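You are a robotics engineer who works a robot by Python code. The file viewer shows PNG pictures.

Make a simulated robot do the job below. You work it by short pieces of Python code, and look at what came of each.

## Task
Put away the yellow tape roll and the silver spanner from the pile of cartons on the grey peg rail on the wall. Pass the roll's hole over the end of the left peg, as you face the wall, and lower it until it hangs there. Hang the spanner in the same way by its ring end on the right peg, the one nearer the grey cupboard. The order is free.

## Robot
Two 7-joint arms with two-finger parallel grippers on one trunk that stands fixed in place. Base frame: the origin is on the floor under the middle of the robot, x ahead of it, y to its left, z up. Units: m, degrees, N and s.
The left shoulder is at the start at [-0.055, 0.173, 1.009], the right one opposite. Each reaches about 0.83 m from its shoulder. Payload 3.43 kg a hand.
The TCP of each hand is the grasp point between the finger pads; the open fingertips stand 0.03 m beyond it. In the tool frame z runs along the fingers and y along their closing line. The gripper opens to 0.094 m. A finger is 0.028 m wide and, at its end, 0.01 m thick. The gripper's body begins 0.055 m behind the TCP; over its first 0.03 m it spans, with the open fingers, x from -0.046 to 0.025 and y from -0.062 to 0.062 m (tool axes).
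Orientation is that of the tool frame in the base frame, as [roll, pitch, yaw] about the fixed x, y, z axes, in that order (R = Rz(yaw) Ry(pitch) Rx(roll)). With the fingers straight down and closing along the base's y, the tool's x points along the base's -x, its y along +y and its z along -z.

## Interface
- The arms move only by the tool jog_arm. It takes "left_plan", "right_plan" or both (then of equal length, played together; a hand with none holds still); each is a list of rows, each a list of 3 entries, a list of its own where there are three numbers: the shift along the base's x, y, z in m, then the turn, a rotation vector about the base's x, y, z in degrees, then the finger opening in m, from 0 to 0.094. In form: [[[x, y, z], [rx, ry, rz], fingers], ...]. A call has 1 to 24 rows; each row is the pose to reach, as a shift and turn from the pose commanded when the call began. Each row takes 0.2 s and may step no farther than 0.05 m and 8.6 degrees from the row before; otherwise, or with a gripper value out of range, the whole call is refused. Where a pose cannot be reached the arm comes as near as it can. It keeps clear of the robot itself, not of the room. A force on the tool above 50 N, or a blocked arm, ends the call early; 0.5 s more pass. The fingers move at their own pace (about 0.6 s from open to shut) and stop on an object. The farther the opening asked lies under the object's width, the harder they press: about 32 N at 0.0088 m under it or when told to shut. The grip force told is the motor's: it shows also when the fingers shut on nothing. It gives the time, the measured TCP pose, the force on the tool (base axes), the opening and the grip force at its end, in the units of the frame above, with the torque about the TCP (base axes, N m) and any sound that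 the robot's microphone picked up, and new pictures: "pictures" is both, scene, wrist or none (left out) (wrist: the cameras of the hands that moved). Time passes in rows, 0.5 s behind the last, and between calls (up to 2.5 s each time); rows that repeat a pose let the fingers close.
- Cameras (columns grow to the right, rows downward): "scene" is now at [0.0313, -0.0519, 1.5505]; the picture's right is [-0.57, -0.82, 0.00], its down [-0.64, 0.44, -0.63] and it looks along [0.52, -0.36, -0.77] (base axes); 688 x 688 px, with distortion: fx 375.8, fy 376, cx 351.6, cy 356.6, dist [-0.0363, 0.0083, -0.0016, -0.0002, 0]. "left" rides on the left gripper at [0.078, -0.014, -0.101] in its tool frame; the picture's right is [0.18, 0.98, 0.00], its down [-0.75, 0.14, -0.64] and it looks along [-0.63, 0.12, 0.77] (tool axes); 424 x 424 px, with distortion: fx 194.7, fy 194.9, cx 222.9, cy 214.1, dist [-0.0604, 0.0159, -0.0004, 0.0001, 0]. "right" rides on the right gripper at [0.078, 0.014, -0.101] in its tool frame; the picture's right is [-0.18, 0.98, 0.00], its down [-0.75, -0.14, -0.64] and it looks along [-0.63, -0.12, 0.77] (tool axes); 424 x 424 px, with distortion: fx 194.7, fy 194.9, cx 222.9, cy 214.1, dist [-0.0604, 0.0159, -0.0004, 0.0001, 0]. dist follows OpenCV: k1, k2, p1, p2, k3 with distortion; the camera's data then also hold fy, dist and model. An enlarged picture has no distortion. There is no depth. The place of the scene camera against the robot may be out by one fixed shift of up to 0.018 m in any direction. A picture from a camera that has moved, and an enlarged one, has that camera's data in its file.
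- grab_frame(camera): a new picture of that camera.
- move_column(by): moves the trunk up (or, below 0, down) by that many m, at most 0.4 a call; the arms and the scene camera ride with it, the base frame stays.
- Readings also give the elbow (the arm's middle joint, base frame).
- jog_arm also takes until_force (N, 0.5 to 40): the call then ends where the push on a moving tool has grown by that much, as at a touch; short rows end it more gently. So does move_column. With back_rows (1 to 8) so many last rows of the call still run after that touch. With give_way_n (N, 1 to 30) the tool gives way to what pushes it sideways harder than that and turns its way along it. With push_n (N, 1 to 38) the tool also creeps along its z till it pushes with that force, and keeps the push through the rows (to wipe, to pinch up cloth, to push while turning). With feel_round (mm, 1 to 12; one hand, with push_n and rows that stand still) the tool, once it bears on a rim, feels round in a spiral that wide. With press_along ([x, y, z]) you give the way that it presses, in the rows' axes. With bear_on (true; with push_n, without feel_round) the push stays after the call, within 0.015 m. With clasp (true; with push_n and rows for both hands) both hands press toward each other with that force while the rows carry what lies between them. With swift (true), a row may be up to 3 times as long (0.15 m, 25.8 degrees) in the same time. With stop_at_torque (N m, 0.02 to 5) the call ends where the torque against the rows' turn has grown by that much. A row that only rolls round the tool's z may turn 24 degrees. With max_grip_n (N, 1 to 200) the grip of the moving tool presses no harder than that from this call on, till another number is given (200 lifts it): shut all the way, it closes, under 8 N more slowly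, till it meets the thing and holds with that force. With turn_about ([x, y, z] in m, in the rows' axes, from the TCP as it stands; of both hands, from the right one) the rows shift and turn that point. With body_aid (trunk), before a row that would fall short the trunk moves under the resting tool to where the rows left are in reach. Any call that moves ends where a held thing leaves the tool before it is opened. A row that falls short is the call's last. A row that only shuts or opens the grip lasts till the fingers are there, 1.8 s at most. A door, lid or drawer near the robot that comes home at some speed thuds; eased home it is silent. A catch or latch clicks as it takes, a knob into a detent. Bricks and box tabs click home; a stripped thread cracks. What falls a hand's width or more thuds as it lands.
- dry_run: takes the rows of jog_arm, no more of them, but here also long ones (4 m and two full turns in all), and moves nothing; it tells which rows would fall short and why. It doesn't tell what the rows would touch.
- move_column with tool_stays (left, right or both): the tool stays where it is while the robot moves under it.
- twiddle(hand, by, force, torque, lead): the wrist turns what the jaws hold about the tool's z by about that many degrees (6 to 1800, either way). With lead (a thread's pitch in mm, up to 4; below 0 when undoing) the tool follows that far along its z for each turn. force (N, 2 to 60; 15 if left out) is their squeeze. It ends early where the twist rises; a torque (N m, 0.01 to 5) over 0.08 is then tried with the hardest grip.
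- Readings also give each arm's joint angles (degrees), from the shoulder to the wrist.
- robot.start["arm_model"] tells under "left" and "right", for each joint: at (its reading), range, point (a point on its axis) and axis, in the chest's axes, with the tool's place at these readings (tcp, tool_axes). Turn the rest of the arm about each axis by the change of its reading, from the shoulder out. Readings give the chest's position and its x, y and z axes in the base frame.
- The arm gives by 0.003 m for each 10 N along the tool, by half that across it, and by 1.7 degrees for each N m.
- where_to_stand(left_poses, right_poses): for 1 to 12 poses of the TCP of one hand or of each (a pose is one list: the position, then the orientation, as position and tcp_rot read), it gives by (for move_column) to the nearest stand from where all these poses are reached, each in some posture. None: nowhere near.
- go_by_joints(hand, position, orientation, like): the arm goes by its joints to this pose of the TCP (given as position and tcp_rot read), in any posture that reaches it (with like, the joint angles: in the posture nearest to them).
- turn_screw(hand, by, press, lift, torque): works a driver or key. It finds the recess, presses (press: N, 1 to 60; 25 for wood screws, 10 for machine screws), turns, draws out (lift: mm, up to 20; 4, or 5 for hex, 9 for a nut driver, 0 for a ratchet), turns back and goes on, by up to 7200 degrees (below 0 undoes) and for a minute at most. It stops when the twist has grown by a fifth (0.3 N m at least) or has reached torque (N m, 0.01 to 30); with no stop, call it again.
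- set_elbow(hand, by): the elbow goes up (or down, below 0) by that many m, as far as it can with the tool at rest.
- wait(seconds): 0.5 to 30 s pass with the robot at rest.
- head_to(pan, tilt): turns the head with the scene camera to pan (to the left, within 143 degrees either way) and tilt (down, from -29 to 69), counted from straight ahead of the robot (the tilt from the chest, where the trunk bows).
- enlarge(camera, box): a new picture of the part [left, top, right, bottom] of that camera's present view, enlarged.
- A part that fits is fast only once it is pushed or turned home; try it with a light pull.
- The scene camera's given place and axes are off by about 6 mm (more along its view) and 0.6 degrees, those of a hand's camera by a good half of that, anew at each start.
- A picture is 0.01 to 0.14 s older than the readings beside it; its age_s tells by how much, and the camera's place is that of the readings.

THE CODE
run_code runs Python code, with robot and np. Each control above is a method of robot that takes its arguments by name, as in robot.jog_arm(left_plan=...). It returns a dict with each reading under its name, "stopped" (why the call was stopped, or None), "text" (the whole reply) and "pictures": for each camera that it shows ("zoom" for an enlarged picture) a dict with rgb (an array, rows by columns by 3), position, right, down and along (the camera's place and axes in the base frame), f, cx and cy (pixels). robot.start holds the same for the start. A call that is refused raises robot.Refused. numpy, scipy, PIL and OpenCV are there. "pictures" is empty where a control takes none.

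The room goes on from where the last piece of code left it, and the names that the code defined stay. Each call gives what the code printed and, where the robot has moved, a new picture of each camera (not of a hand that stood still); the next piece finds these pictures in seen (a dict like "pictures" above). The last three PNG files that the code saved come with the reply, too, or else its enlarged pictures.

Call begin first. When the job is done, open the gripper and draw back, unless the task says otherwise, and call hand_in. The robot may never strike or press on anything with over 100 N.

Request:
begin()

```text
The code runs in /workdir/runs/start0.
clock: 0.0
left_position: [0.2938, -0.0468, 1.2406]
left_tcp_rot: [180.0, 0.0, -180.0]
left_ft_force: [0.8, 0.4, 0.2]
left_torque: [0.01, -0.02, -0.03]
left_opening: 0.0939
left_gripper_force: 0.1
left_joint angles: [-64.9, 31.6, -27.3, 44.4, -7.1, 113.8, 36.4]
left_elbow: [0.0837, 0.1021, 1.295]
right_position: [0.2302, -0.2804, 1.2406]
right_tcp_rot: [180.0, 0.0, -180.0]
right_ft_force: [-0.1, -0.2, -1.1]
right_torque: [0.0, -0.01, -0.03]
right_opening: 0.0943
right_gripper_force: 0.0
right_joint angles: [8.3, -11.3, 17.1, 75.9, -18.6, 108.7, 0.2]
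right_elbow: [-0.0397, -0.2675, 1.3193]
trunk travel left (down, up): [-0.286, 0.05]
chest position: [-0.0837, 0.0004, 1.0133]
chest axes: [[0.9904, 0.0, -0.1381], [0.0, 1.0, 0.0], [0.1381, 0.0, 0.9904]]
head pan, tilt: [-34.5, 50.6]
at 0 s; pictures: scene, right, left
```

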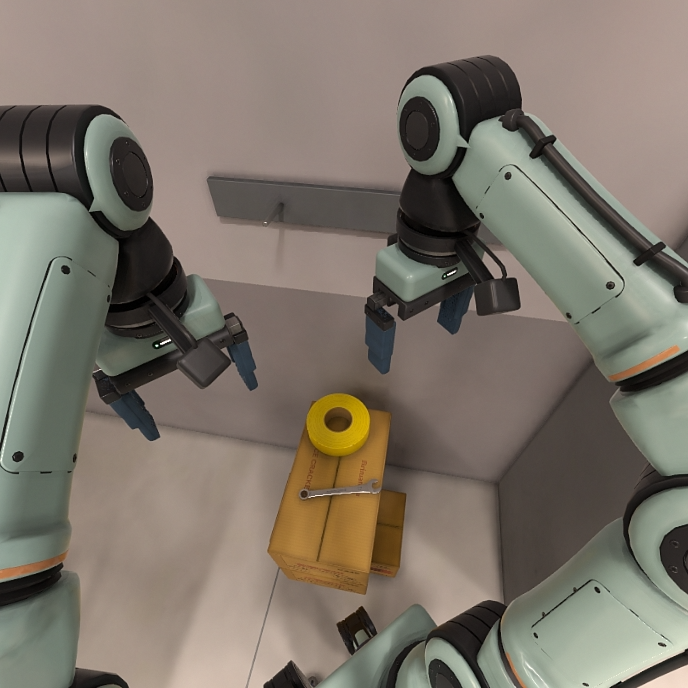

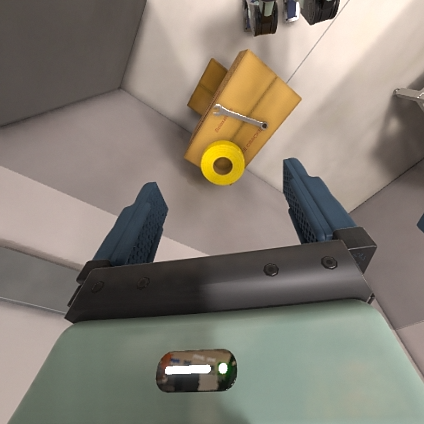

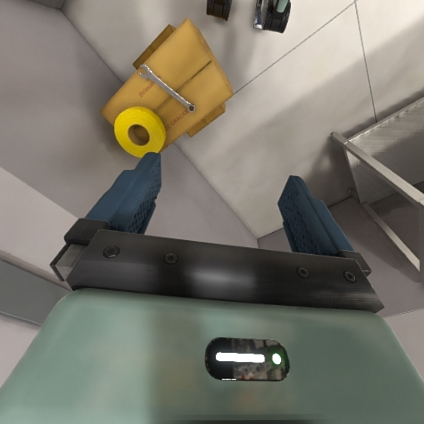

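```python
s=robot.start
print(s.keys())
for k,v in s['pictures'].items():
    print(k,{a:(b if a!='rgb' else b.shape) for a,b in v.items()})
print(s['arm_model'])
print(s['text'])
r=robot.enlarge(camera='scene',box=[250,380,430,560])
print({a:(b if a!='rgb' else b.shape) for a,b in r['pictures']['zoom'].items()})
r2=robot.enlarge(camera='scene',box=[190,120,410,300])
```

```text
dict_keys(['stopped', 'text', 'clock', 'left_position', 'left_tcp_rot', 'left_ft_force', 'left_torque', 'left_opening', 'left_gripper_force', 'left_joint angles', 'left_elbow', 'right_position', 'right_tcp_rot', 'right_ft_force', 'right_torque', 'right_opening', 'right_gripper_force', 'right_joint angles', 'right_elbow', 'trunk travel left (down, up)', 'chest position', 'chest axes', 'head pan, tilt', 'pictures', 'arm_model'])
scene {'position': array([ 0.0313, -0.0519,  1.5505]), 'right': array([-0.5669, -0.8238,  0.    ]), 'down': array([-0.637 ,  0.4383, -0.6341]), 'along': array([ 0.5224, -0.3595, -0.7733]), 'f': 375.8, 'cx': 351.6, 'cy': 356.6, 'fy': 376.0, 'dist': array([-0.0363,  0.0083, -0.0016, -0.0002,  0.    ]), 'model': 'radial', 'age_s': 0.035, 'rgb': (688, 688, 3)}
right {'position': array([ 0.1529, -0.2679,  1.3407]), 'right': array([1.833e-01, 9.831e-01, 7.000e-04]), 'down': array([ 0.7532, -0.1408,  0.6425]), 'along': array([ 0.6317, -0.1172, -0.7663]), 'f': 194.7, 'cx': 222.9, 'cy': 214.1, 'fy': 194.9, 'dist': array([-0.0604,  0.0159, -0.0004,  0.0001,  0.    ]), 'model': 'radial', 'age_s': 0.025, 'rgb': (424, 424, 3)}
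left {'position': array([ 0.2163, -0.0613,  1.3428]), 'right': array([-0.1854,  0.9826, -0.0011]), 'down': array([0.7534, 0.1429, 0.6419]), 'along': array([ 0.631 ,  0.1182, -0.7668]), 'f': 194.7, 'cx': 222.9, 'cy': 214.1, 'fy': 194.9, 'dist': array([-0.0604,  0.0159, -0.0004,  0.0001,  0.    ]), 'model': 'radial', 'age_s': 0.027, 'rgb': (424, 424, 3)}
{'left': {'at': [-64.93, 31.57, -27.34, 44.35, -7.07, 113.76, 36.43], 'range': [[-129.0, 129.0], [-84.0, 118.0], [-147.0, 147.0], [2.0, 147.0], [-164.0, 164.0], [-115.0, 115.0], [-172.0, 172.0]], 'point': [[0.03, 0.1192, -0.1485], [0.03, 0.1734, 0.0], [0.0515, 0.1586, 0.0931], [0.1277, 0.102, 0.3009], [0.1786, 0.0622, 0.3793], [0.3149, -0.0478, 0.4807], [0.3246, -0.0478, 0.4114]], 'axis': [[0.0, 0.3429, 0.9394], [0.9058, 0.398, -0.1453], [-0.2218, 0.1533, -0.963], [0.6388, 0.769, -0.0247], [-0.6736, 0.5435, -0.5009], [0.5882, 0.8046, 0.0819], [-0.1382, 0.0001, 0.9904]], 'slides': [False, False, False, False, False, False, False], 'tcp': [0.3433, -0.0478, 0.2777], 'tool_axes': [[-0.9904, 0.0, -0.1382], [0.0, 1.0, -0.0001], [0.1382, -0.0001, -0.9904]]}, 'right': {'at': [8.3, -11.29, 17.06, 75.87, -18.58, 108.73, 0.24], 'range': [[-129.0, 129.0], [-84.0, 118.0], [-147.0, 147.0], [2.0, 147.0], [-164.0, 164.0], [-115.0, 115.0], [-172.0, 172.0]], 'point': [[0.03, -0.1192, -0.1485], [0.03, -0.1734, 0.0], [0.0113, -0.2034, 0.09], [0.0019, -0.2704, 0.3083], [0.0719, -0.2815, 0.3811], [0.2527, -0.2808, 0.472], [0.2624, -0.2808, 0.4027]], 'axis': [[0.0, 0.3429, -0.9394], [0.1444, 0.9295, 0.3393], [-0.1938, -0.3097, 0.9309], [-0.1465, 0.9474, 0.2847], [0.8934, 0.0032, 0.4493], [-0.0036, 1.0, 0.0001], [0.1386, 0.0006, -0.9904]], 'slides': [False, False, False, False, False, False, False], 'tcp': [0.2811, -0.2807, 0.269], 'tool_axes': [[-0.9904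, 0.0006, -0.1386], [0.0005, 1.0, 0.0007], [0.1386, 0.0006, -0.9904]]}}
clock: 0.0
left_position: [0.2938, -0.0468, 1.2406]
left_tcp_rot: [180.0, 0.0, -180.0]
left_ft_force: [0.8, 0.4, 0.2]
left_torque: [0.01, -0.02, -0.03]
left_opening: 0.0939
left_gripper_force: 0.1
left_joint angles: [-64.9, 31.6, -27.3, 44.4, -7.1, 113.8, 36.4]
left_elbow: [0.0837, 0.1021, 1.295]
right_position: [0.2302, -0.2804, 1.2406]
right_tcp_rot: [180.0, 0.0, -180.0]
right_ft_force: [-0.1, -0.2, -1.1]
right_torque: [0.0, -0.01, -0.03]
right_opening: 0.0943
right_gripper_force: 0.0
right_joint angles: [8.3, -11.3, 17.1, 75.9, -18.6, 108.7, 0.2]
right_elbow: [-0.0397, -0.2675, 1.3193]
trunk travel left (down, up): [-0.286, 0.05]
chest position: [-0.0837, 0.0004, 1.0133]
chest axes: [[0.9904, 0.0, -0.1381], [0.0, 1.0, 0.0], [0.1381, 0.0, 0.9904]]
head pan, tilt: [-34.5, 50.6]
{'position': array([ 0.0313, -0.0519,  1.5505]), 'right': array([-0.5669, -0.8238,  0.    ]), 'down': array([-0.637 ,  0.4383, -0.6341]), 'along': array([ 0.5224, -0.3595, -0.7733]), 'f': 1413.1, 'cx': 388.1, 'cy': -88.2, 'age_s': 0.035, 'rgb': (688, 688, 3)}
at 0 s; pictures: 002_zoom.png, 003_zoom.png
```

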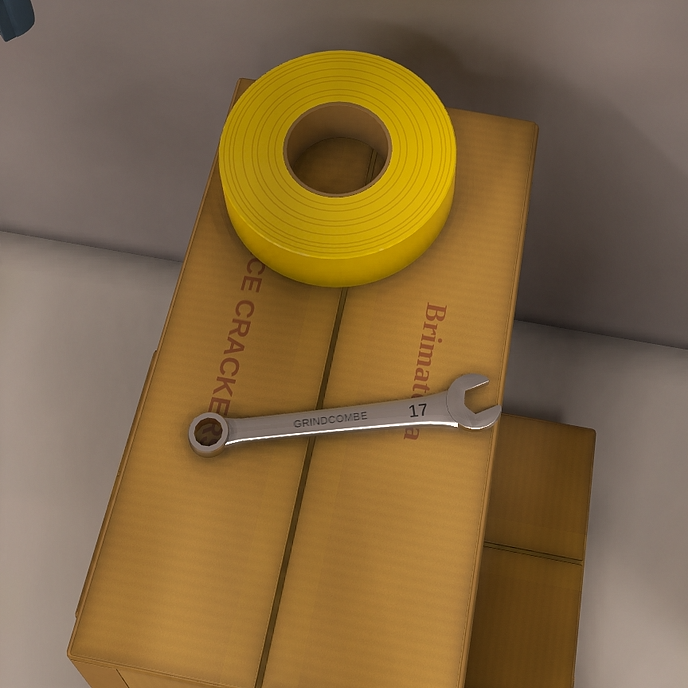

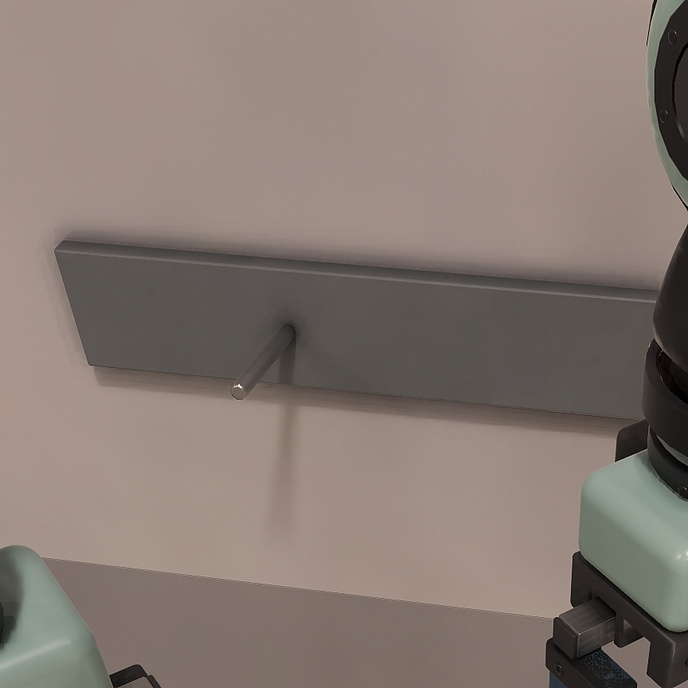

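```python
import cv2, json
from PIL import Image
from scipy.spatial.transform import Rotation as Rot
np.set_printoptions(precision=4,suppress=True)
def ray(p,u,v):
    fx=p['f'];fy=p.get('fy',fx)
    if 'dist' in p and p['dist'] is not None:
        K=np.array([[fx,0,p['cx']],[0,fy,p['cy']],[0,0,1.]])
        x,y=cv2.undistortPointsIter(np.array([[[u,v]]],float),K,np.array(p['dist'],float),None,None,(3,50,1e-9))[0,0]
    else:
        x=(u-p['cx'])/fx;y=(v-p['cy'])/fy
    d=x*np.array(p['right'])+y*np.array(p['down'])+np.array(p['along'])
    return np.array(p['position'],float),d/np.linalg.norm(d)
def proj(p,X):
    d=np.array(X,float)-p['position']
    x=d@p['right'];y=d@p['down'];z=d@p['along']
    x/=z;y/=z
    fx=p['f'];fy=p.get('fy',fx)
    if 'dist' in p and p['dist'] is not None:
        k1,k2,p1,p2,k3=p['dist'];r2=x*x+y*y
        c=1+k1*r2+k2*r2*r2+k3*r2**3
        x,y=x*c+2*p1*x*y+p2*(r2+2*x*x),y*c+p1*(r2+2*y*y)+2*p2*x*y
    return np.array([fx*x+p['cx'],fy*y+p['cy']])
def tri(*obs):
    A=np.zeros((3,3));b=np.zeros(3);rs=[]
    for p,u,v in obs:
        o,d=ray(p,u,v);M=np.eye(3)-np.outer(d,d);A+=M;b+=M@o;rs.append((o,M))
    X=np.linalg.solve(A,b)
    return X,np.array([np.linalg.norm(M@(X-o)) for o,M in rs])
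def onz(p,u,v,z):
    o,d=ray(p,u,v);return o+d*(z-o[2])/d[2]
def onplane(p,u,v,X0,n):
    o,d=ray(p,u,v);return o+d*((np.array(X0)-o)@n)/(d@n)
Z_obj=r['pictures']['zoom'];Z_rail=r2['pictures']['zoom']
zr=robot.enlarge(camera='right',box=[180,80,290,190])['pictures']['zoom']
zl=robot.enlarge(camera='left',box=[100,55,210,165])['pictures']['zoom']
```

```text
at 0 s; pictures: 004_zoom.png, 005_zoom.png
```

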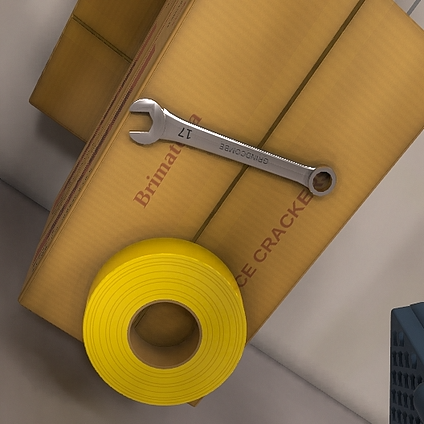

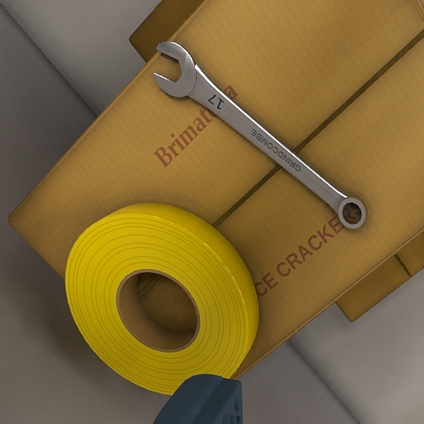

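```python
print('roll top c',tri((Z_obj,337.5,149),(zr,164,335),(zl,158,310.5)))
print('ring c',tri((Z_obj,208.5,431),(zr,322,181),(zl,352.5,213)))
print('17',tri((Z_obj,418,410),(zr,185,134),(zl,216,102)))
print('jaw',tri((Z_obj,500,408),(zr,128,106),(zl,157,46)))
print('carton corner',tri((Z_obj,538,124),(zr,19,301),(zl,8,219)))
ring,_=tri((Z_obj,208.5,431),(zr,322,181),(zl,352.5,213))
for nm,(u,v) in dict(c1=(538,124),c2=(240,79),c3=(68,655),e=(465,680),sp=(484,396),sp2=(500,408),sp3=(488,378)).items():
    print(nm,onz(Z_obj,u,v,ring[2]-0.008))
rc,_=tri((Z_obj,337.5,149),(zr,164,335),(zl,158,310.5))
for u,v in [(220,152),(456,156),(339,51),(335,259),(283,149),(392,149),(287,149),(388,149)]:
    X=onz(Z_obj,u,v,rc[2]);print(X,np.linalg.norm(X-rc))
```

```text
roll top c (array([ 0.5117, -0.3353,  0.5864]), array([0.0032, 0.0044, 0.002 ]))
ring c (array([ 0.3924, -0.1473,  0.5462]), array([0.0022, 0.0039, 0.0027]))
17 (array([ 0.3235, -0.2795,  0.5417]), array([0.0037, 0.0044, 0.0026]))
jaw (array([ 0.2909, -0.3301,  0.5393]), array([0.0035, 0.0028, 0.0026]))
carton corner (array([ 0.4656, -0.5004,  0.5305]), array([0.0035, 0.0039, 0.0006]))
c1 [ 0.4586 -0.496   0.5382]
c2 [ 0.6356 -0.316   0.5382]
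c3 [0.3201 0.0008 0.5382]
e [ 0.1628 -0.2023  0.5382]
sp [ 0.3028 -0.3229  0.5382]
sp2 [ 0.2893 -0.3272  0.5382]
sp3 [ 0.3117 -0.3333  0.5382]
[ 0.5582 -0.2565  0.5864] 0.09152551441927192
[ 0.4518 -0.405   0.5864] 0.0918573726345817
[ 0.5843 -0.3838  0.5864] 0.08731311463960077
[ 0.4331 -0.2811  0.5864] 0.09546318509717028
[ 0.5328 -0.2981  0.5864] 0.04280416511964743
[ 0.4849 -0.3677  0.5864] 0.0420438854020022
[ 0.5311 -0.3007  0.5864] 0.03971405471118814
[ 0.4867 -0.3652  0.5864] 0.03895423520373062
at 0 s; pictures: none, as the robot has not moved
```

```python
S0=robot.start['pictures']['scene']
a=onz(Z_rail,64,240,1.1);b=onz(Z_rail,655,290,1.1);print(a,b,(b-a)/np.linalg.norm(b-a))
a=onz(Z_rail,42,557,1.);b=onz(Z_rail,550,617,1.);print(a,b,(b-a)/np.linalg.norm(b-a))
for u,v in [(86,410),(290,448),(386,465),(499,484),(504,600)]:
    print(onz(S0,u,v,0))
def save(p,name): Image.fromarray(p['rgb']).save(name)
h1=robot.head_to(pan=-80,tilt=35);save(h1['pictures']['scene'],'h1.png')
h2=robot.head_to(pan=20,tilt=40);save(h2['pictures']['scene'],'h2.png')
h3=robot.head_to(pan=-40,tilt=30)
print(h3['text'])
```

```text
[ 1.0437 -0.3007  1.1   ] [ 0.6981 -0.6537  1.1   ] [-0.6996 -0.7145  0.    ]
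[ 0.7917 -0.1566  1.    ] [ 0.5238 -0.4289  1.    ] [-0.7013 -0.7128  0.    ]
[1.5315 0.4795 0.    ]
[ 0.8    -0.2473  0.    ]
[ 0.4943 -0.5514  0.    ]
[ 0.1552 -0.8905  0.    ]
[-0.1436 -0.5854  0.    ]
clock: 5.4
left_position: [0.2938, -0.0468, 1.2406]
left_tcp_rot: [180.0, 0.0, -180.0]
left_ft_force: [-0.6, -0.4, 1.2]
left_torque: [0.02, 0.0, 0.04]
left_opening: 0.0939
left_gripper_force: 0.0
left_joint angles: [-64.9, 31.6, -27.3, 44.4, -7.1, 113.8, 36.4]
left_elbow: [0.0837, 0.1021, 1.295]
right_position: [0.2302, -0.2804, 1.2406]
right_tcp_rot: [180.0, 0.0, -180.0]
right_ft_force: [-0.4, 0.7, -1.3]
right_torque: [0.01, 0.03, 0.02]
right_opening: 0.0943
right_gripper_force: 0.1
right_joint angles: [8.3, -11.3, 17.1, 75.9, -18.6, 108.7, 0.2]
right_elbow: [-0.0397, -0.2675, 1.3193]
trunk travel left (down, up): [-0.286, 0.05]
chest position: [-0.0837, 0.0004, 1.0133]
chest axes: [[0.9904, 0.0, -0.1381], [0.0, 1.0, 0.0], [0.1381, 0.0, 0.9904]]
head pan, tilt: [-40.0, 30.0]
at 5 s; pictures: scene, h1.png, h2.png
```

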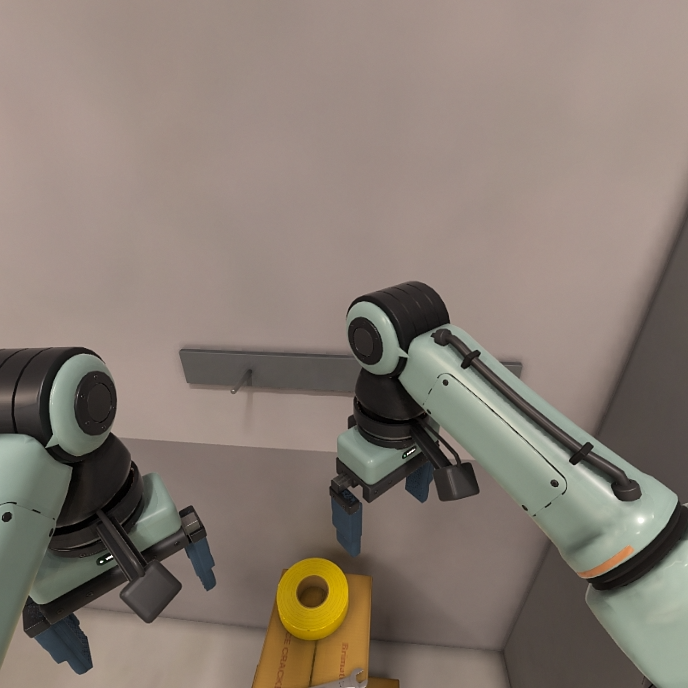

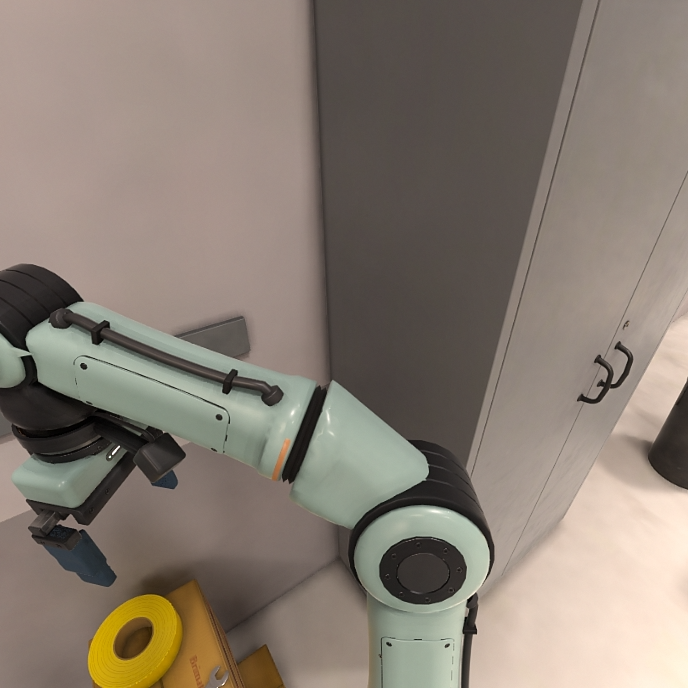

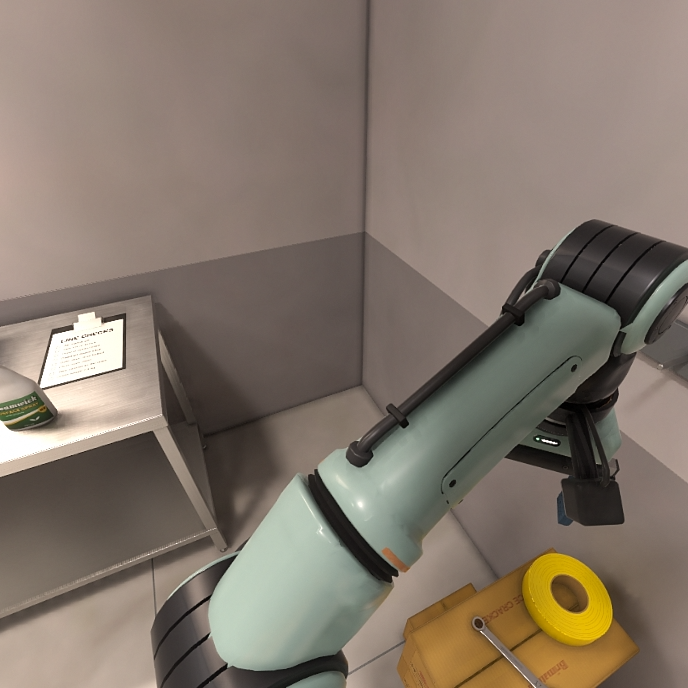

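```python
th=np.radians(-44.7)
en=np.array([np.cos(th),np.sin(th),0]);es=np.array([-np.sin(th),np.cos(th),0]);ez=np.array([0,0,1.])
W=np.array([en,es,ez])
def w(X): return W@np.array(X)
def b(*x): return W.T@np.array(x if len(x)==3 else x[0],float)
for u,v in [(86,410),(290,448),(386,465),(499,484),(504,600)]:
    print(w(onz(S0,u,v,0)))
for nm,(u,v),n in [('tl',(55,250),.72),('bl',(89,365),.72),('base',(288,331),.72),('tip',(238,392),.64),('tip',(238,392),.62)]:
    print(nm,w(onplane(Z_rail,u,v,en*n,en)))
H1=h1['pictures']['scene'];H3=h3['pictures']['scene'];H2=h2['pictures']['scene']
print(w(onplane(H1,246,319,en*.72,en)),w(onplane(H1,250,351,en*.72,en)))
for u,v in [(341,556),(487,603),(563,517)]: print('cup',w(onz(H1,u,v,0)))
for u,v in [(225,550),(363,384)]: print('tab',w(onz(H2,u,v,0)), onz(H2,u,v,0))
print('roll',w(rc),'ring',w(ring))
for X in [[ 0.4586,-0.496,0.5382],[0.6356,-0.316,0.5382],[0.3201,0.0008,0.5382],[0.1628,-0.2023,0.5382],[0.3028,-0.3229,0.5382]]: print(w(X))
print(w([-0.055,0.173,1.009]),w([-0.055,-0.173,1.009]))
```

```text
[0.7513 1.4181 0.    ]
[0.7426 0.387  0.    ]
[ 0.7392 -0.0442  0.    ]
[ 0.7367 -0.5238  0.    ]
[ 0.3097 -0.5171  0.    ]
tl [0.72   0.3888 1.2107]
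bl [0.72   0.3892 1.1332]
base [0.72   0.2441 1.1714]
tip [0.64   0.2497 1.1758]
tip [0.62   0.2406 1.1887]
[ 0.72   -0.3022  1.2063] [ 0.72   -0.2983  1.13  ]
cup [ 0.7314 -0.5169  0.    ]
cup [ 0.2561 -0.8685  0.    ]
cup [ 0.2828 -1.4446 -0.    ]
tab [-0.176  0.866  0.   ] [0.4841 0.7394 0.    ]
tab [0.7633 1.492  0.    ] [1.5921 0.5236 0.    ]
roll [0.5995 0.1216 0.5864] ring [0.3825 0.1714 0.5462]
[ 0.6749 -0.03    0.5382]
[0.6741 0.2225 0.5382]
[0.227  0.2257 0.5382]
[ 0.258  -0.0293  0.5382]
[ 0.4424 -0.0165  0.5382]
[-0.1608  0.0843  1.009 ] [ 0.0826 -0.1617  1.009 ]
at 5 s; pictures: none, as the robot has not moved
```

```python
last=h3
def upd(r):
    global last
    last=r;return r
def pose(h,r=None):
    r=r or last
    return np.array(r[h+'_position'],float),Rot.from_euler('xyz',r[h+'_tcp_rot'],degrees=True)
def rpy(R): return R.as_euler('xyz',degrees=True).tolist()
def frame(x,z):
    z=np.array(z,float);z/=np.linalg.norm(z);x=np.array(x,float);x=x-z*(x@z);x/=np.linalg.norm(x)
    return Rot.from_matrix(np.array([x,np.cross(z,x),z]).T)
grip={'left':0.094,'right':0.094}
def rows_to(h,P,R=None,step=0.03,astep=6,op=None,smooth=True):
    p0,R0=pose(h)
    d=np.array(P)-p0
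    rv=np.zeros(3) if R is None else (R*R0.inv()).as_rotvec(degrees=True)
    n=max(1,int(np.ceil(max(np.linalg.norm(d)/step,np.linalg.norm(rv)/astep))))
    op=grip[h] if op is None else op
    return [[(d*i/n).tolist(),(rv*i/n).tolist(),op] for i in range(1,n+1)]
def show(h,r=None):
    r=r or last
    p,R=pose(h,r)
    print(h,'stop:',r['stopped'],'| wall',w(p),'x',w(R.as_matrix()[:,0]).round(3),'z',w(R.as_matrix()[:,2]).round(3),'\n   F',w(r[h+'_ft_force']).round(1),'T',w(r[h+'_torque']).round(2),'op',r[h+'_opening'],'gf',r[h+'_gripper_force'],'q',r[h+'_joint angles'],'elb',w(r[h+'_elbow']).round(3))
    ex=[l for l in r['text'].split('\n') if not l.startswith(('left_','right_','clock','trunk tr','chest','head'))]
    if ex: print('   ',ex)
def move(h,P,R=None,step=0.03,astep=6,op=None,**kw):
    if op is not None: grip[h]=op
    while True:
        rows=rows_to(h,P,R,step,astep)
        more=len(rows)>24
        r=upd(robot.jog_arm(**{h+'_plan':rows[:24]},**kw))
        if r['stopped'] or not more: break
    show(h);return r
def rel(h,d,rv=(0,0,0),n=None,op=None,step=0.02,**kw):
    if op is not None: grip[h]=op
    d=np.array(d,float);rv=np.array(rv,float)
    n=n or max(1,int(np.ceil(max(np.linalg.norm(d)/step,np.linalg.norm(rv)/5))))
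    r=upd(robot.jog_arm(**{h+'_plan':[[(d*i/n).tolist(),(rv*i/n).tolist(),grip[h]] for i in range(1,n+1)]},**kw))
    show(h);return r
def dry(h,P,R=None):
    r=robot.dry_run(**{h+'_plan':rows_to(h,P,R,step=0.06,astep=10)});print(r['text']);return r
AM=robot.start['arm_model']
def fk(h,q,r=None):
    r=r or last
    m=AM[h];T=np.eye(4);pts=[]
    for i in range(7):
        pts.append((T@np.r_[m['point'][i],1])[:3])
        a=np.array(m['axis'][i]);a=a/np.linalg.norm(a);Rm=Rot.from_rotvec(a*np.radians(q[i]-m['at'][i])).as_matrix()
        Ti=np.eye(4);Ti[:3,:3]=Rm;Ti[:3,3]=np.array(m['point'][i])-Rm@m['point'][i];T=T@Ti
    C=np.array(r['chest axes']).T;c=np.array(r['chest position'])
    p=(T@np.r_[m['tcp'],1])[:3];Rt=T[:3,:3]@np.array(m['tool_axes']).T
    return c+C@p,Rot.from_matrix(C@Rt),[c+C@x for x in pts]
print(fk('right',last['right_joint angles']),pose('right')[0])
dry('left',[0.25,0.32,1.2])
```

```text
(array([ 0.2319, -0.2801,  1.2409]), Rotation.from_matrix(array([[-1.    , -0.0008,  0.0009],
                            [-0.0008,  1.    ,  0.0002],
                            [-0.0009,  0.0002, -1.    ]])), [array([-0.0745, -0.1188,  0.8621]), array([-0.054 , -0.173 ,  1.0092]), array([-0.0601, -0.203 ,  1.1009]), array([-0.0393, -0.27  ,  1.3184]), array([ 0.0401, -0.281 ,  1.3808]), array([ 0.2317, -0.2801,  1.4459]), array([ 0.2318, -0.2802,  1.3759])]) [ 0.2302 -0.2804  1.2406]
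every row is in reach
at 5 s; pictures: scene
```

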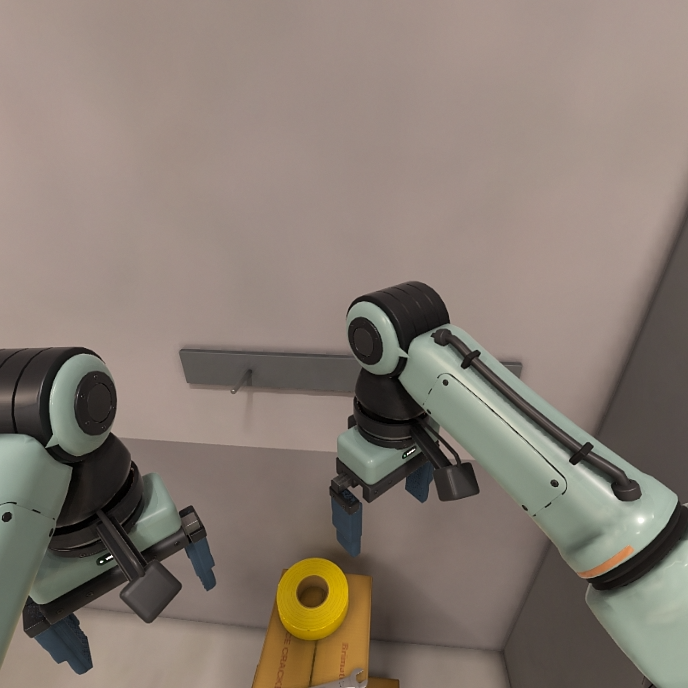

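```python
move('left',[0.28,0.33,1.22])
from scipy.optimize import least_squares
def ik(h,P,R,q0,r=None,wt=1e-4):
    rg=np.array(AM[h]['range'])
    q0=np.clip(q0,rg[:,0]+3.01,rg[:,1]-3.01)
    def f(q):
        p,Rq,_=fk(h,q,r);return np.r_[p-P,0.3*(Rq*R.inv()).as_rotvec(),wt*np.radians(q-q0)]
    s=least_squares(f,q0,bounds=(rg[:,0]+3,rg[:,1]-3))
    return s.x,np.linalg.norm(s.fun[:6])
def iks(h,P,R,r=None,n=25,k=8):
    rg=np.array(AM[h]['range']);out=[]
    rng=np.random.default_rng(0)
    for i in range(n):
        q,e=ik(h,P,R,rng.uniform(rg[:,0],rg[:,1])*0.8,r)
        if e<0.002: out.append((min((q-rg[:,0]).min(),(rg[:,1]-q).min()),q))
    out.sort(key=lambda x:-x[0])
    for m,q in out[:k]: print('  ',round(m),q.round(0),'elb',w(fk(h,q,r)[2][3]).round(2))
    return out
for nm,P,R in [('sp cam up',b(.66,-.155,1.10),frame(ez,en)),('sp cam down',b(.66,-.155,1.12),frame(-ez,en)),
  ('roll cam up',b(.68,.245-.065,1.15),frame(ez,en)),('roll cam down',b(.68,.245-.065,1.15),frame(-ez,en)),
  ('roll cam left',b(.68,.245,1.08),frame(es,en)),('roll cam right',b(.68,.245,1.08),frame(-es,en))]:
    print(nm);iks('right',P,R,n=14,k=5)
```

```text
left stop: None | wall [-0.0349  0.4296  1.221 ] x [-0.711 -0.703 -0.   ] z [ 0.001 -0.001 -1.   ] 
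   F [ 0.7  0.1 -0.3] T [-0.03 -0.04  0.01] op 0.0939 gf 0.0 q [-47.8, -3.6, -41.3, 66.8, -24.2, 108.2, -4.3] elb [-0.204  0.215  1.303]
    ["left joints allow a turn about the tool's z of: [170.0, -170.0]"]
sp cam up
   29 [ -23.   71. -117.  118.  -15.  -59.  -95.] elb [0.27 0.08 1.11]
   29 [ -30.   55. -109.  118.  -14.  -54. -116.] elb [0.25 0.05 1.19]
   28 [ 97.  74. 119. 118.  14. -67.  70.] elb [ 0.31 -0.4   1.  ]
   14 [112.   6.  78. 118.   7. -49. 158.] elb [ 0.23 -0.24  1.29]
   7 [ 67.   2.  30. 118.   5. -49. 165.] elb [ 0.23 -0.21  1.29]
sp cam down
   31 [ 83.  -1.  46. 116.   5. -45. -14.] elb [ 0.22 -0.2   1.3 ]
   31 [ 66.  -1.  29. 116.   6. -45. -14.] elb [ 0.22 -0.2   1.3 ]
   31 [ 61.  -1.  23. 116.   6. -45. -14.] elb [ 0.22 -0.2   1.3 ]
   31 [-51.  14. -98. 116.  -1. -45.   7.] elb [ 0.22 -0.13  1.3 ]
   31 [ 46.  -1.   8. 116.   6. -45. -15.] elb [ 0.22 -0.21  1.3 ]
roll cam up
   53 [ -31.   38.  -46.   74. -111.   42.  -54.] elb [0.25 0.01 1.23]
   50 [ 12.  34.  28.  74.  45. -65. 107.] elb [ 0.33 -0.08  1.2 ]
   49 [ -25.   35.  -33.   74. -115.   47.  -57.] elb [ 0.26 -0.01  1.24]
   43 [ 25.  40.  51.  74.  35. -72.  99.] elb [ 0.36 -0.09  1.17]
   42 [ -14.   32.  -14.   74. -122.   53.  -62.] elb [ 0.28 -0.03  1.23]
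roll cam down
   64 [-18.  33. -21.  74.  61. -51. -60.] elb [ 0.28 -0.03  1.23]
   60 [-12.  32. -11.  74.  57. -55. -62.] elb [ 0.29 -0.04  1.23]
   54 [  2.  32.  11.  74.  51. -61. -68.] elb [ 0.31 -0.06  1.22]
   53 [  4.  32.  14.  74.  50. -62. -69.] elb [ 0.31 -0.06  1.22]
   52 [  7.  33.  18.  74.  48. -63. -70.] elb [ 0.32 -0.07  1.21]
roll cam left
   51 [ -2.  47.   9.  62.  49. -64.  24.] elb [ 0.32 -0.    1.16]
   47 [  6.  49.  24.  62.  41. -68.  19.] elb [ 0.34 -0.01  1.14]
   47 [  6.  49.  25.  62.  41. -68.  19.] elb [ 0.34 -0.01  1.14]
   29 [ -31.   56.  -53.   62.  -96.   39. -143.] elb [0.24 0.08 1.16]
   26 [ -22.   50.  -32.   62. -110.   49. -146.] elb [0.27 0.05 1.17]
roll cam right
   55 [ -23.   50.  -33.   62. -109.   49.   34.] elb [0.27 0.05 1.17]
   42 [ -11.   47.   -8.   62. -122.   58.   29.] elb [0.3  0.02 1.17]
   40 [-37.  78. -98.  62. -36.  17.  16.] elb [0.2  0.13 1.09]
   38 [  -6.   47.    0.   62. -126.   61.   26.] elb [0.31 0.01 1.17]
   28 [ -33.   90. -118.   62.   29.   16.  -31.] elb [0.2  0.14 1.04]
at 8 s; pictures: scene, left
```

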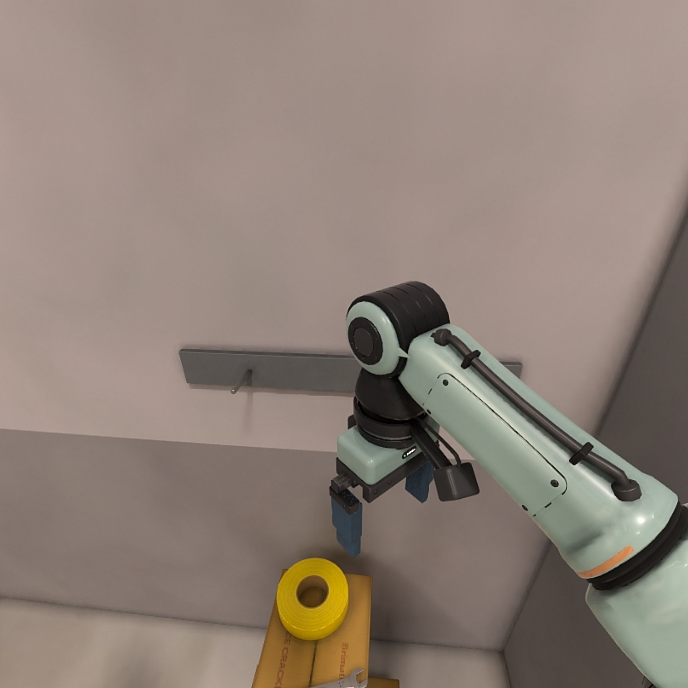

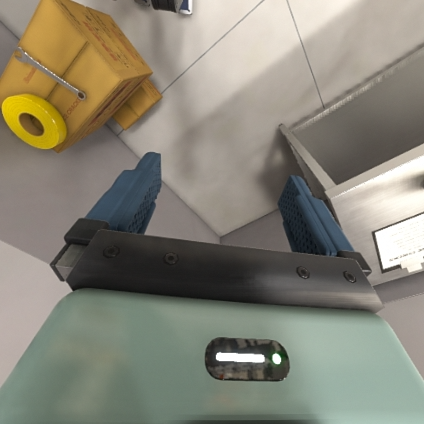

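```python
Rw=frame(-ez,en)
P=b(0.54,-0.12,1.12)
d=dry('right',P,Rw)
if 'every row' in d['text']:
    move('right',P,Rw,step=0.02,astep=5)
```

```text
every row is in reach
right stop: None | wall [ 0.5402 -0.121   1.1202] x [-0.002 -0.    -1.   ] z [ 1.    -0.002 -0.002] 
   F [-0.7  0.   0. ] T [-0.01  0.01  0.01] op 0.0943 gf 0.1 q [110.3, -44.1, 56.5, 140.2, -6.3, -50.3, 35.1] elb [0.118 0.001 1.287]
    ["right joints allow a turn about the tool's z of: [190.0, -240.0]"]
at 13 s; pictures: scene, right
```

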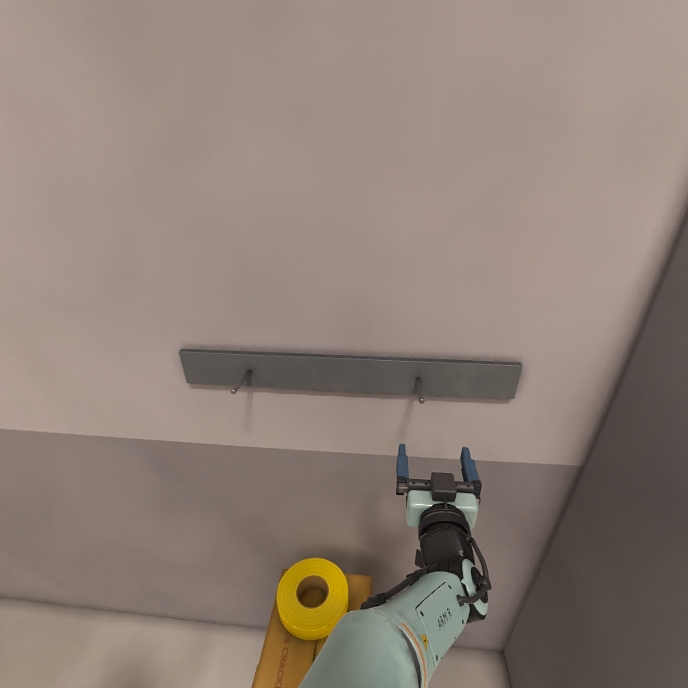

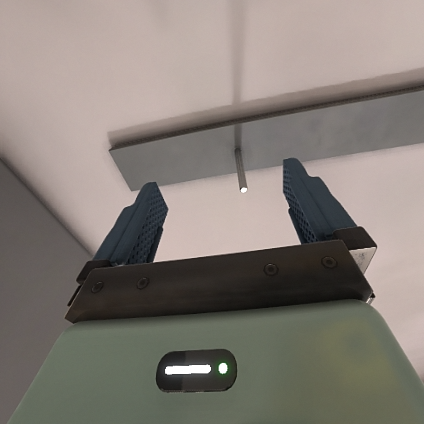

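```python
def zoom(cam,c,half):
    if len(c)==3:
        p=robot.grab_frame(camera=cam)['pictures'][cam];c=proj(p,c)
    N=688 if cam=='scene' else 424
    u=int(round(min(max(c[0],half),N-half)));v=int(round(min(max(c[1],half),N-half)))
    return robot.enlarge(camera=cam,box=[u-half,v-half,u+half,v+half])['pictures']['zoom']
A_r=seen['right'];A_s=seen['scene']
zs1=zoom('scene',(425,405),57)
zr1=zoom('right',(240,170),35)
zs2=zoom('scene',(230,385),57)
```

```text
at 13 s; pictures: 017_zoom.png, 018_zoom.png, 019_zoom.png
```

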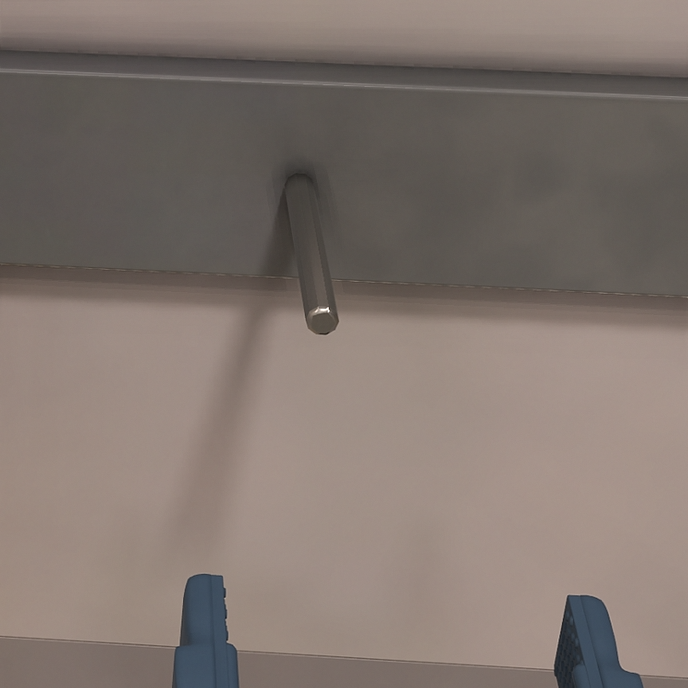

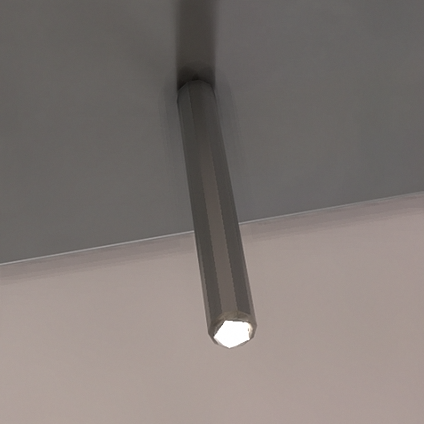

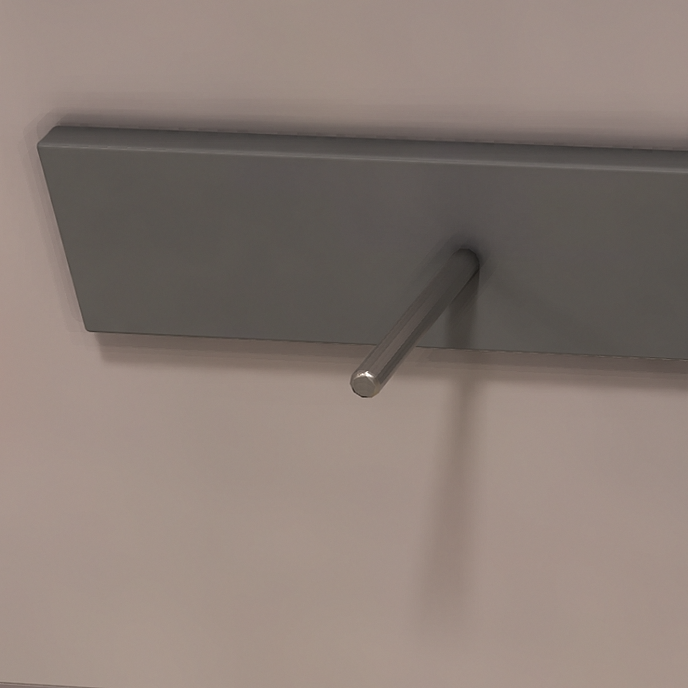

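```python
tR,e=tri((zs1,322.5,320.5),(zr1,232.5,333));print(w(tR),e)
bR,e=tri((zs1,299.5,185),(zr1,196,93));print(w(bR),e)
print('dia',34/zs1['f']*np.linalg.norm(tR-zs1['position']), 49/zr1['f']*((tR-zr1['position'])@zr1['along']))
print('left tip',w(onplane(zs2,365,384,tR,en)),'base',w(onplane(zs2,464,260,bR,en)))
move('right',b(0.54,0.04,1.12),Rw,step=0.02)
zr2=zoom('right',(tR+bR)/2,35)
tL=onplane(zs2,365,384,tR,en);bL=onplane(zs2,464,260,bR,en)
zr3=zoom('right',(tL+bL)/2,45)
```

```text
[ 0.6417 -0.1051  1.1734] [0.0003 0.0003]
[ 0.7366 -0.1057  1.1606] [0.0001 0.0001]
dia 0.010645006663443254 0.0100147138215083
left tip [0.6417 0.2503 1.1735] base [0.7366 0.2506 1.1605]
right stop: None | wall [0.5384 0.0407 1.1198] x [-0.005 -0.    -1.   ] z [ 1.    -0.002 -0.005] 
   F [ 0.9  0.8 -0.4] T [ 0.01  0.04 -0.03] op 0.0943 gf 0.2 q [109.1, -66.6, 71.1, 126.8, 18.8, -26.2, 35.4] elb [0.054 0.087 1.213]
    ["right joints allow a turn about the tool's z of: [210.0, -250.0]"]
at 15 s; pictures: scene, right, 022_zoom.png, 024_zoom.png
```

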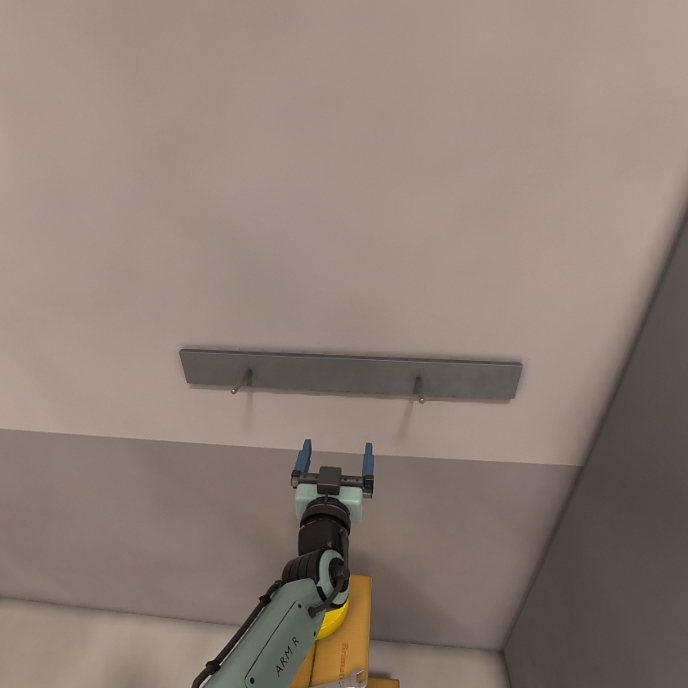

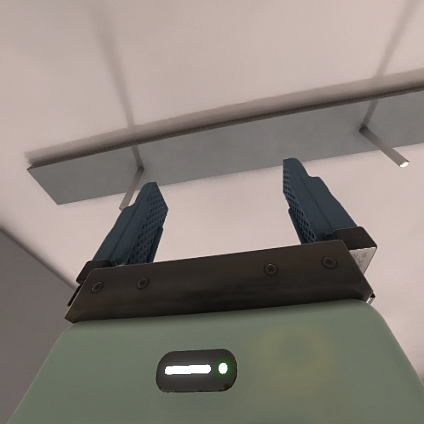

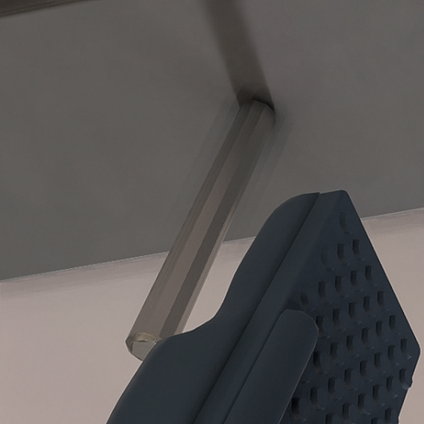

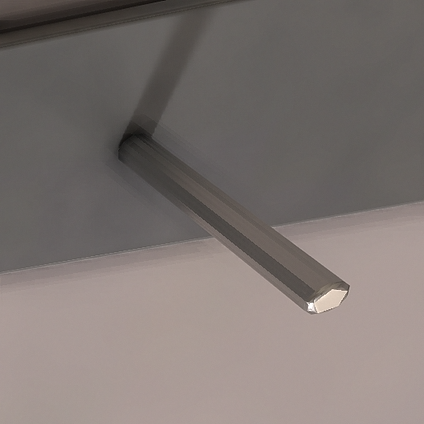

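```python
X,e=tri((zr2,146,349),(zr1,232.5,333));print('R tip hand only',w(X),e)
X,e=tri((zr2,255,111),(zr1,196,93));print('R base hand only',w(X),e)
X,e=tri((zr3,330,300),(zs2,365,384));print('L tip',w(X),e)
X,e=tri((zr3,135,148),(zs2,464,260));print('L base',w(X),e)
print(last['text'])
low=dict(last);low['chest position']=np.array(last['chest position'])-[0,0,0.25]
sd=b(-0.30,0.95,0)
for nm,P,R in [('sp ring -x',b(.402,.108,.565),frame(-sd,-ez)),
  ('roll near, cam right',b(.535,.12,.57),frame(-es,-ez)),('roll near cam left',b(.535,.12,.57),frame(es,-ez)),
  ('roll right cam near',b(.6,.055,.57),frame(-en,-ez))]:
    print(nm);iks('right',P,R,r=low,n=10,k=4)
    print(robot.where_to_stand(right_poses=[list(P)+rpy(R)])['text'])
```

```text
R tip hand only [ 0.6386 -0.1054  1.1712] [0.0002 0.0002]
R base hand only [ 0.7306 -0.1058  1.1582] [0. 0.]
L tip [0.6448 0.2486 1.1732] [0.003 0.003]
L base [0.7385 0.2478 1.1609] [0.0034 0.0034]
clock: 15.3
left_position: [0.2775, 0.3299, 1.221]
left_tcp_rot: [180.0, 0.0, -180.0]
left_ft_force: [-0.9, 0.1, -0.4]
left_torque: [-0.01, -0.03, -0.04]
left_opening: 0.0939
left_gripper_force: 0.1
left_joint angles: [-47.9, -3.7, -41.2, 66.9, -24.4, 108.1, -4.1]
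left_elbow: [0.0058, 0.2953, 1.3027]
right_position: [0.4113, -0.3498, 1.1198]
right_tcp_rot: [-179.6, 89.7, 135.6]
right_ft_force: [1.2, 0.0, -0.4]
right_torque: [0.03, 0.02, -0.03]
right_opening: 0.0943
right_gripper_force: 0.2
right_joint angles: [109.1, -66.6, 71.1, 126.8, 18.8, -26.2, 35.4]
right_elbow: [0.0992, 0.0241, 1.2127]
right joints allow a turn about the tool's z of: [210.0, -250.0]
trunk travel left (down, up): [-0.286, 0.05]
chest position: [-0.0836, 0.0005, 1.0136]
chest axes: [[0.9904, 0.0, -0.1379], [0.0, 1.0, -0.0001], [0.1379, 0.0001, 0.9904]]
head pan, tilt: [-40.0, 30.0]
sp ring -x
   38 [ 51.  53.  73. 109. -78.  75. -12.] elb [ 0.4  -0.18  0.84]
   38 [ 42.  40.  55. 109. -66.  60. -17.] elb [ 0.37 -0.16  0.91]
   38 [ 24.  31.  30. 109. -51.  47. -27.] elb [ 0.34 -0.12  0.96]
   38 [ 18.  29.  21. 109. -46.  44. -30.] elb [ 0.33 -0.11  0.97]
by: 0.0
roll near, cam right
   62 [  5.  41.  -7.  76. -17.  53. -47.] elb [ 0.34 -0.05  0.93]
   60 [-20.  51. -53.  76.  27.  55. -75.] elb [0.29 0.04 0.92]
   55 [ 24.  43.  25.  76. -42.  60. -33.] elb [ 0.37 -0.1   0.9 ]
   52 [ 28.  44.  33.  76. -48.  63. -30.] elb [ 0.38 -0.11  0.89]
by: -0.2
roll near cam left
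   44 [-28.  70. -85.  76.  62.  71.  88.] elb [0.25 0.1  0.86]
   38 [  7.  40.  -4.  76. -20.  54. 134.] elb [ 0.34 -0.05  0.92]
   31 [ -27.   83. -104.   76. -100.  -84.  -97.] elb [0.24 0.12 0.8 ]
   24 [ 26.  43.  28.  76. -44.  61. 148.] elb [ 0.37 -0.1   0.9 ]
by: -0.2
roll right cam near
   57 [  8.  44. -20.  65.  -2.  58.  24.] elb [ 0.35 -0.05  0.9 ]
   57 [ 13.  43. -10.  65. -11.  58.  29.] elb [ 0.36 -0.07  0.9 ]
   53 [ 28.  44.  19.  65. -34.  62.  41.] elb [ 0.38 -0.11  0.89]
   46 [-13.  63. -76.  65.  52.  69.  -4.] elb [0.31 0.04 0.86]
by: -0.2
at 15 s; pictures: scene
```

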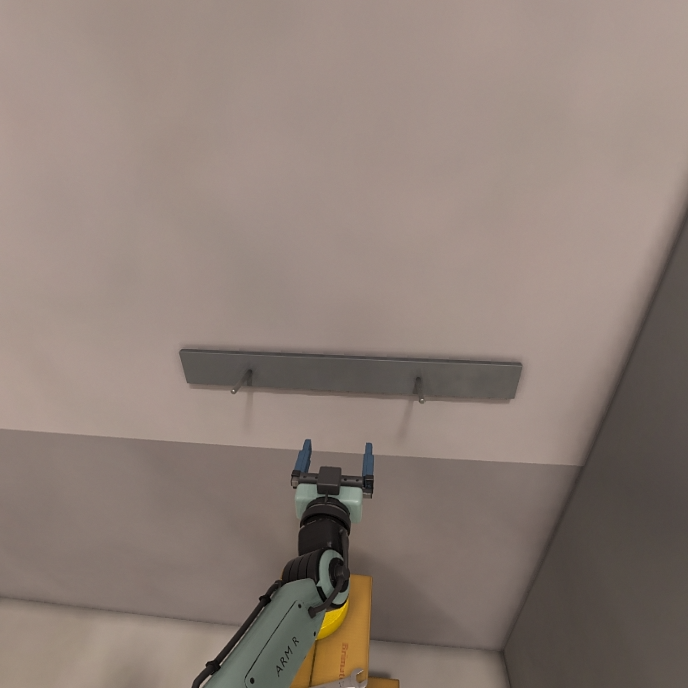

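```python
Rs=frame(-sd,-ez)
P=b(0.40,0.08,1.05)
d=dry('right',P,Rs)
if 'every row' in d['text']:
    move('right',P,Rs,step=0.02,astep=5)
```

```text
every row is in reach
right stop: None | wall [0.4023 0.081  1.0498] x [ 0.309 -0.951  0.002] z [-0.006 -0.004 -1.   ] 
   F [ 0.2  0.4 -0.1] T [ 0.05  0.02 -0.02] op 0.0943 gf 0.0 q [10.4, 5.7, 20.6, 95.3, -23.7, 76.2, -49.5] elb [ 0.234 -0.164  1.296]
    ["right joints allow a turn about the tool's z of: [220.0, -120.0]"]
at 21 s; pictures: scene, right
```

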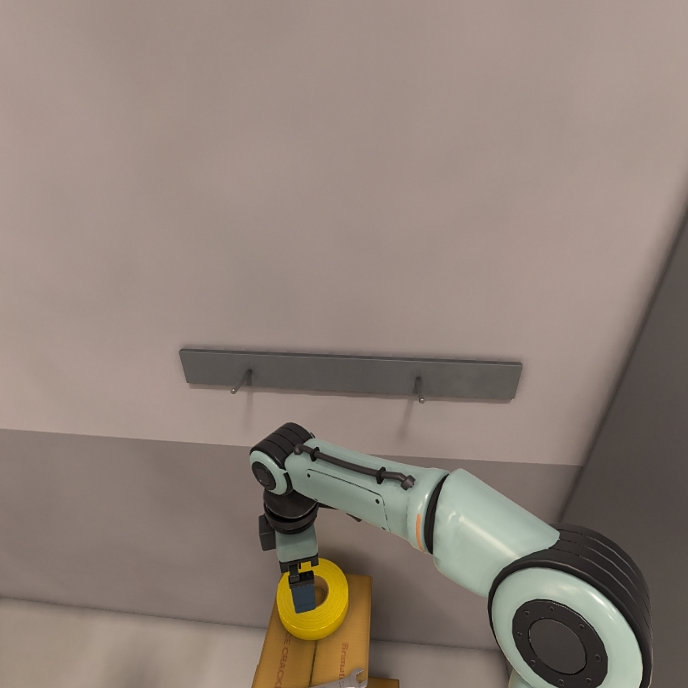

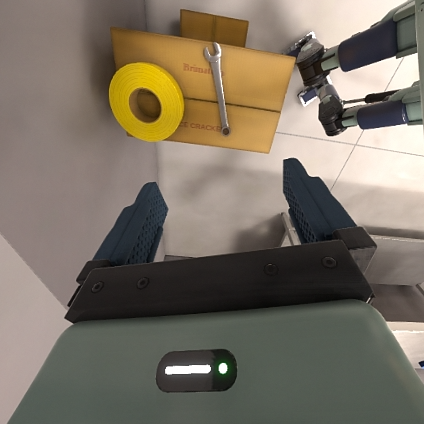

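```python
B_r=seen['right']
upd(robot.move_column(by=-0.08));print(last['text'])
upd(robot.head_to(pan=-40,tilt=65))
```

```text
clock: 22.9
left_position: [0.2804, 0.3281, 1.1408]
left_tcp_rot: [179.9, -0.3, -180.0]
left_ft_force: [-0.6, 0.9, -0.3]
left_torque: [0.02, 0.0, -0.03]
left_opening: 0.0939
left_gripper_force: 0.1
left_joint angles: [-31.4, -0.3, -27.7, 60.9, -21.7, 108.6, -7.1]
left_elbow: [0.0109, 0.2813, 1.2224]
right_position: [0.3417, -0.2238, 0.9693]
right_tcp_rot: [179.7, 0.0, -116.8]
right_ft_force: [-0.2, -0.7, -0.1]
right_torque: [-0.02, 0.01, 0.02]
right_opening: 0.0943
right_gripper_force: 0.0
right_joint angles: [2.5, 6.7, 13.5, 90.3, -23.6, 77.4, -50.2]
right_elbow: [0.0475, -0.2749, 1.2082]
trunk travel left (down, up): [-0.206, 0.13]
chest position: [-0.1047, 0.0011, 0.9341]
chest axes: [[0.9834, 0.0, -0.1813], [0.0, 1.0, -0.0001], [0.1813, 0.0001, 0.9834]]
head pan, tilt: [-40.0, 30.0]
at 24 s; pictures: scene, right, left
```

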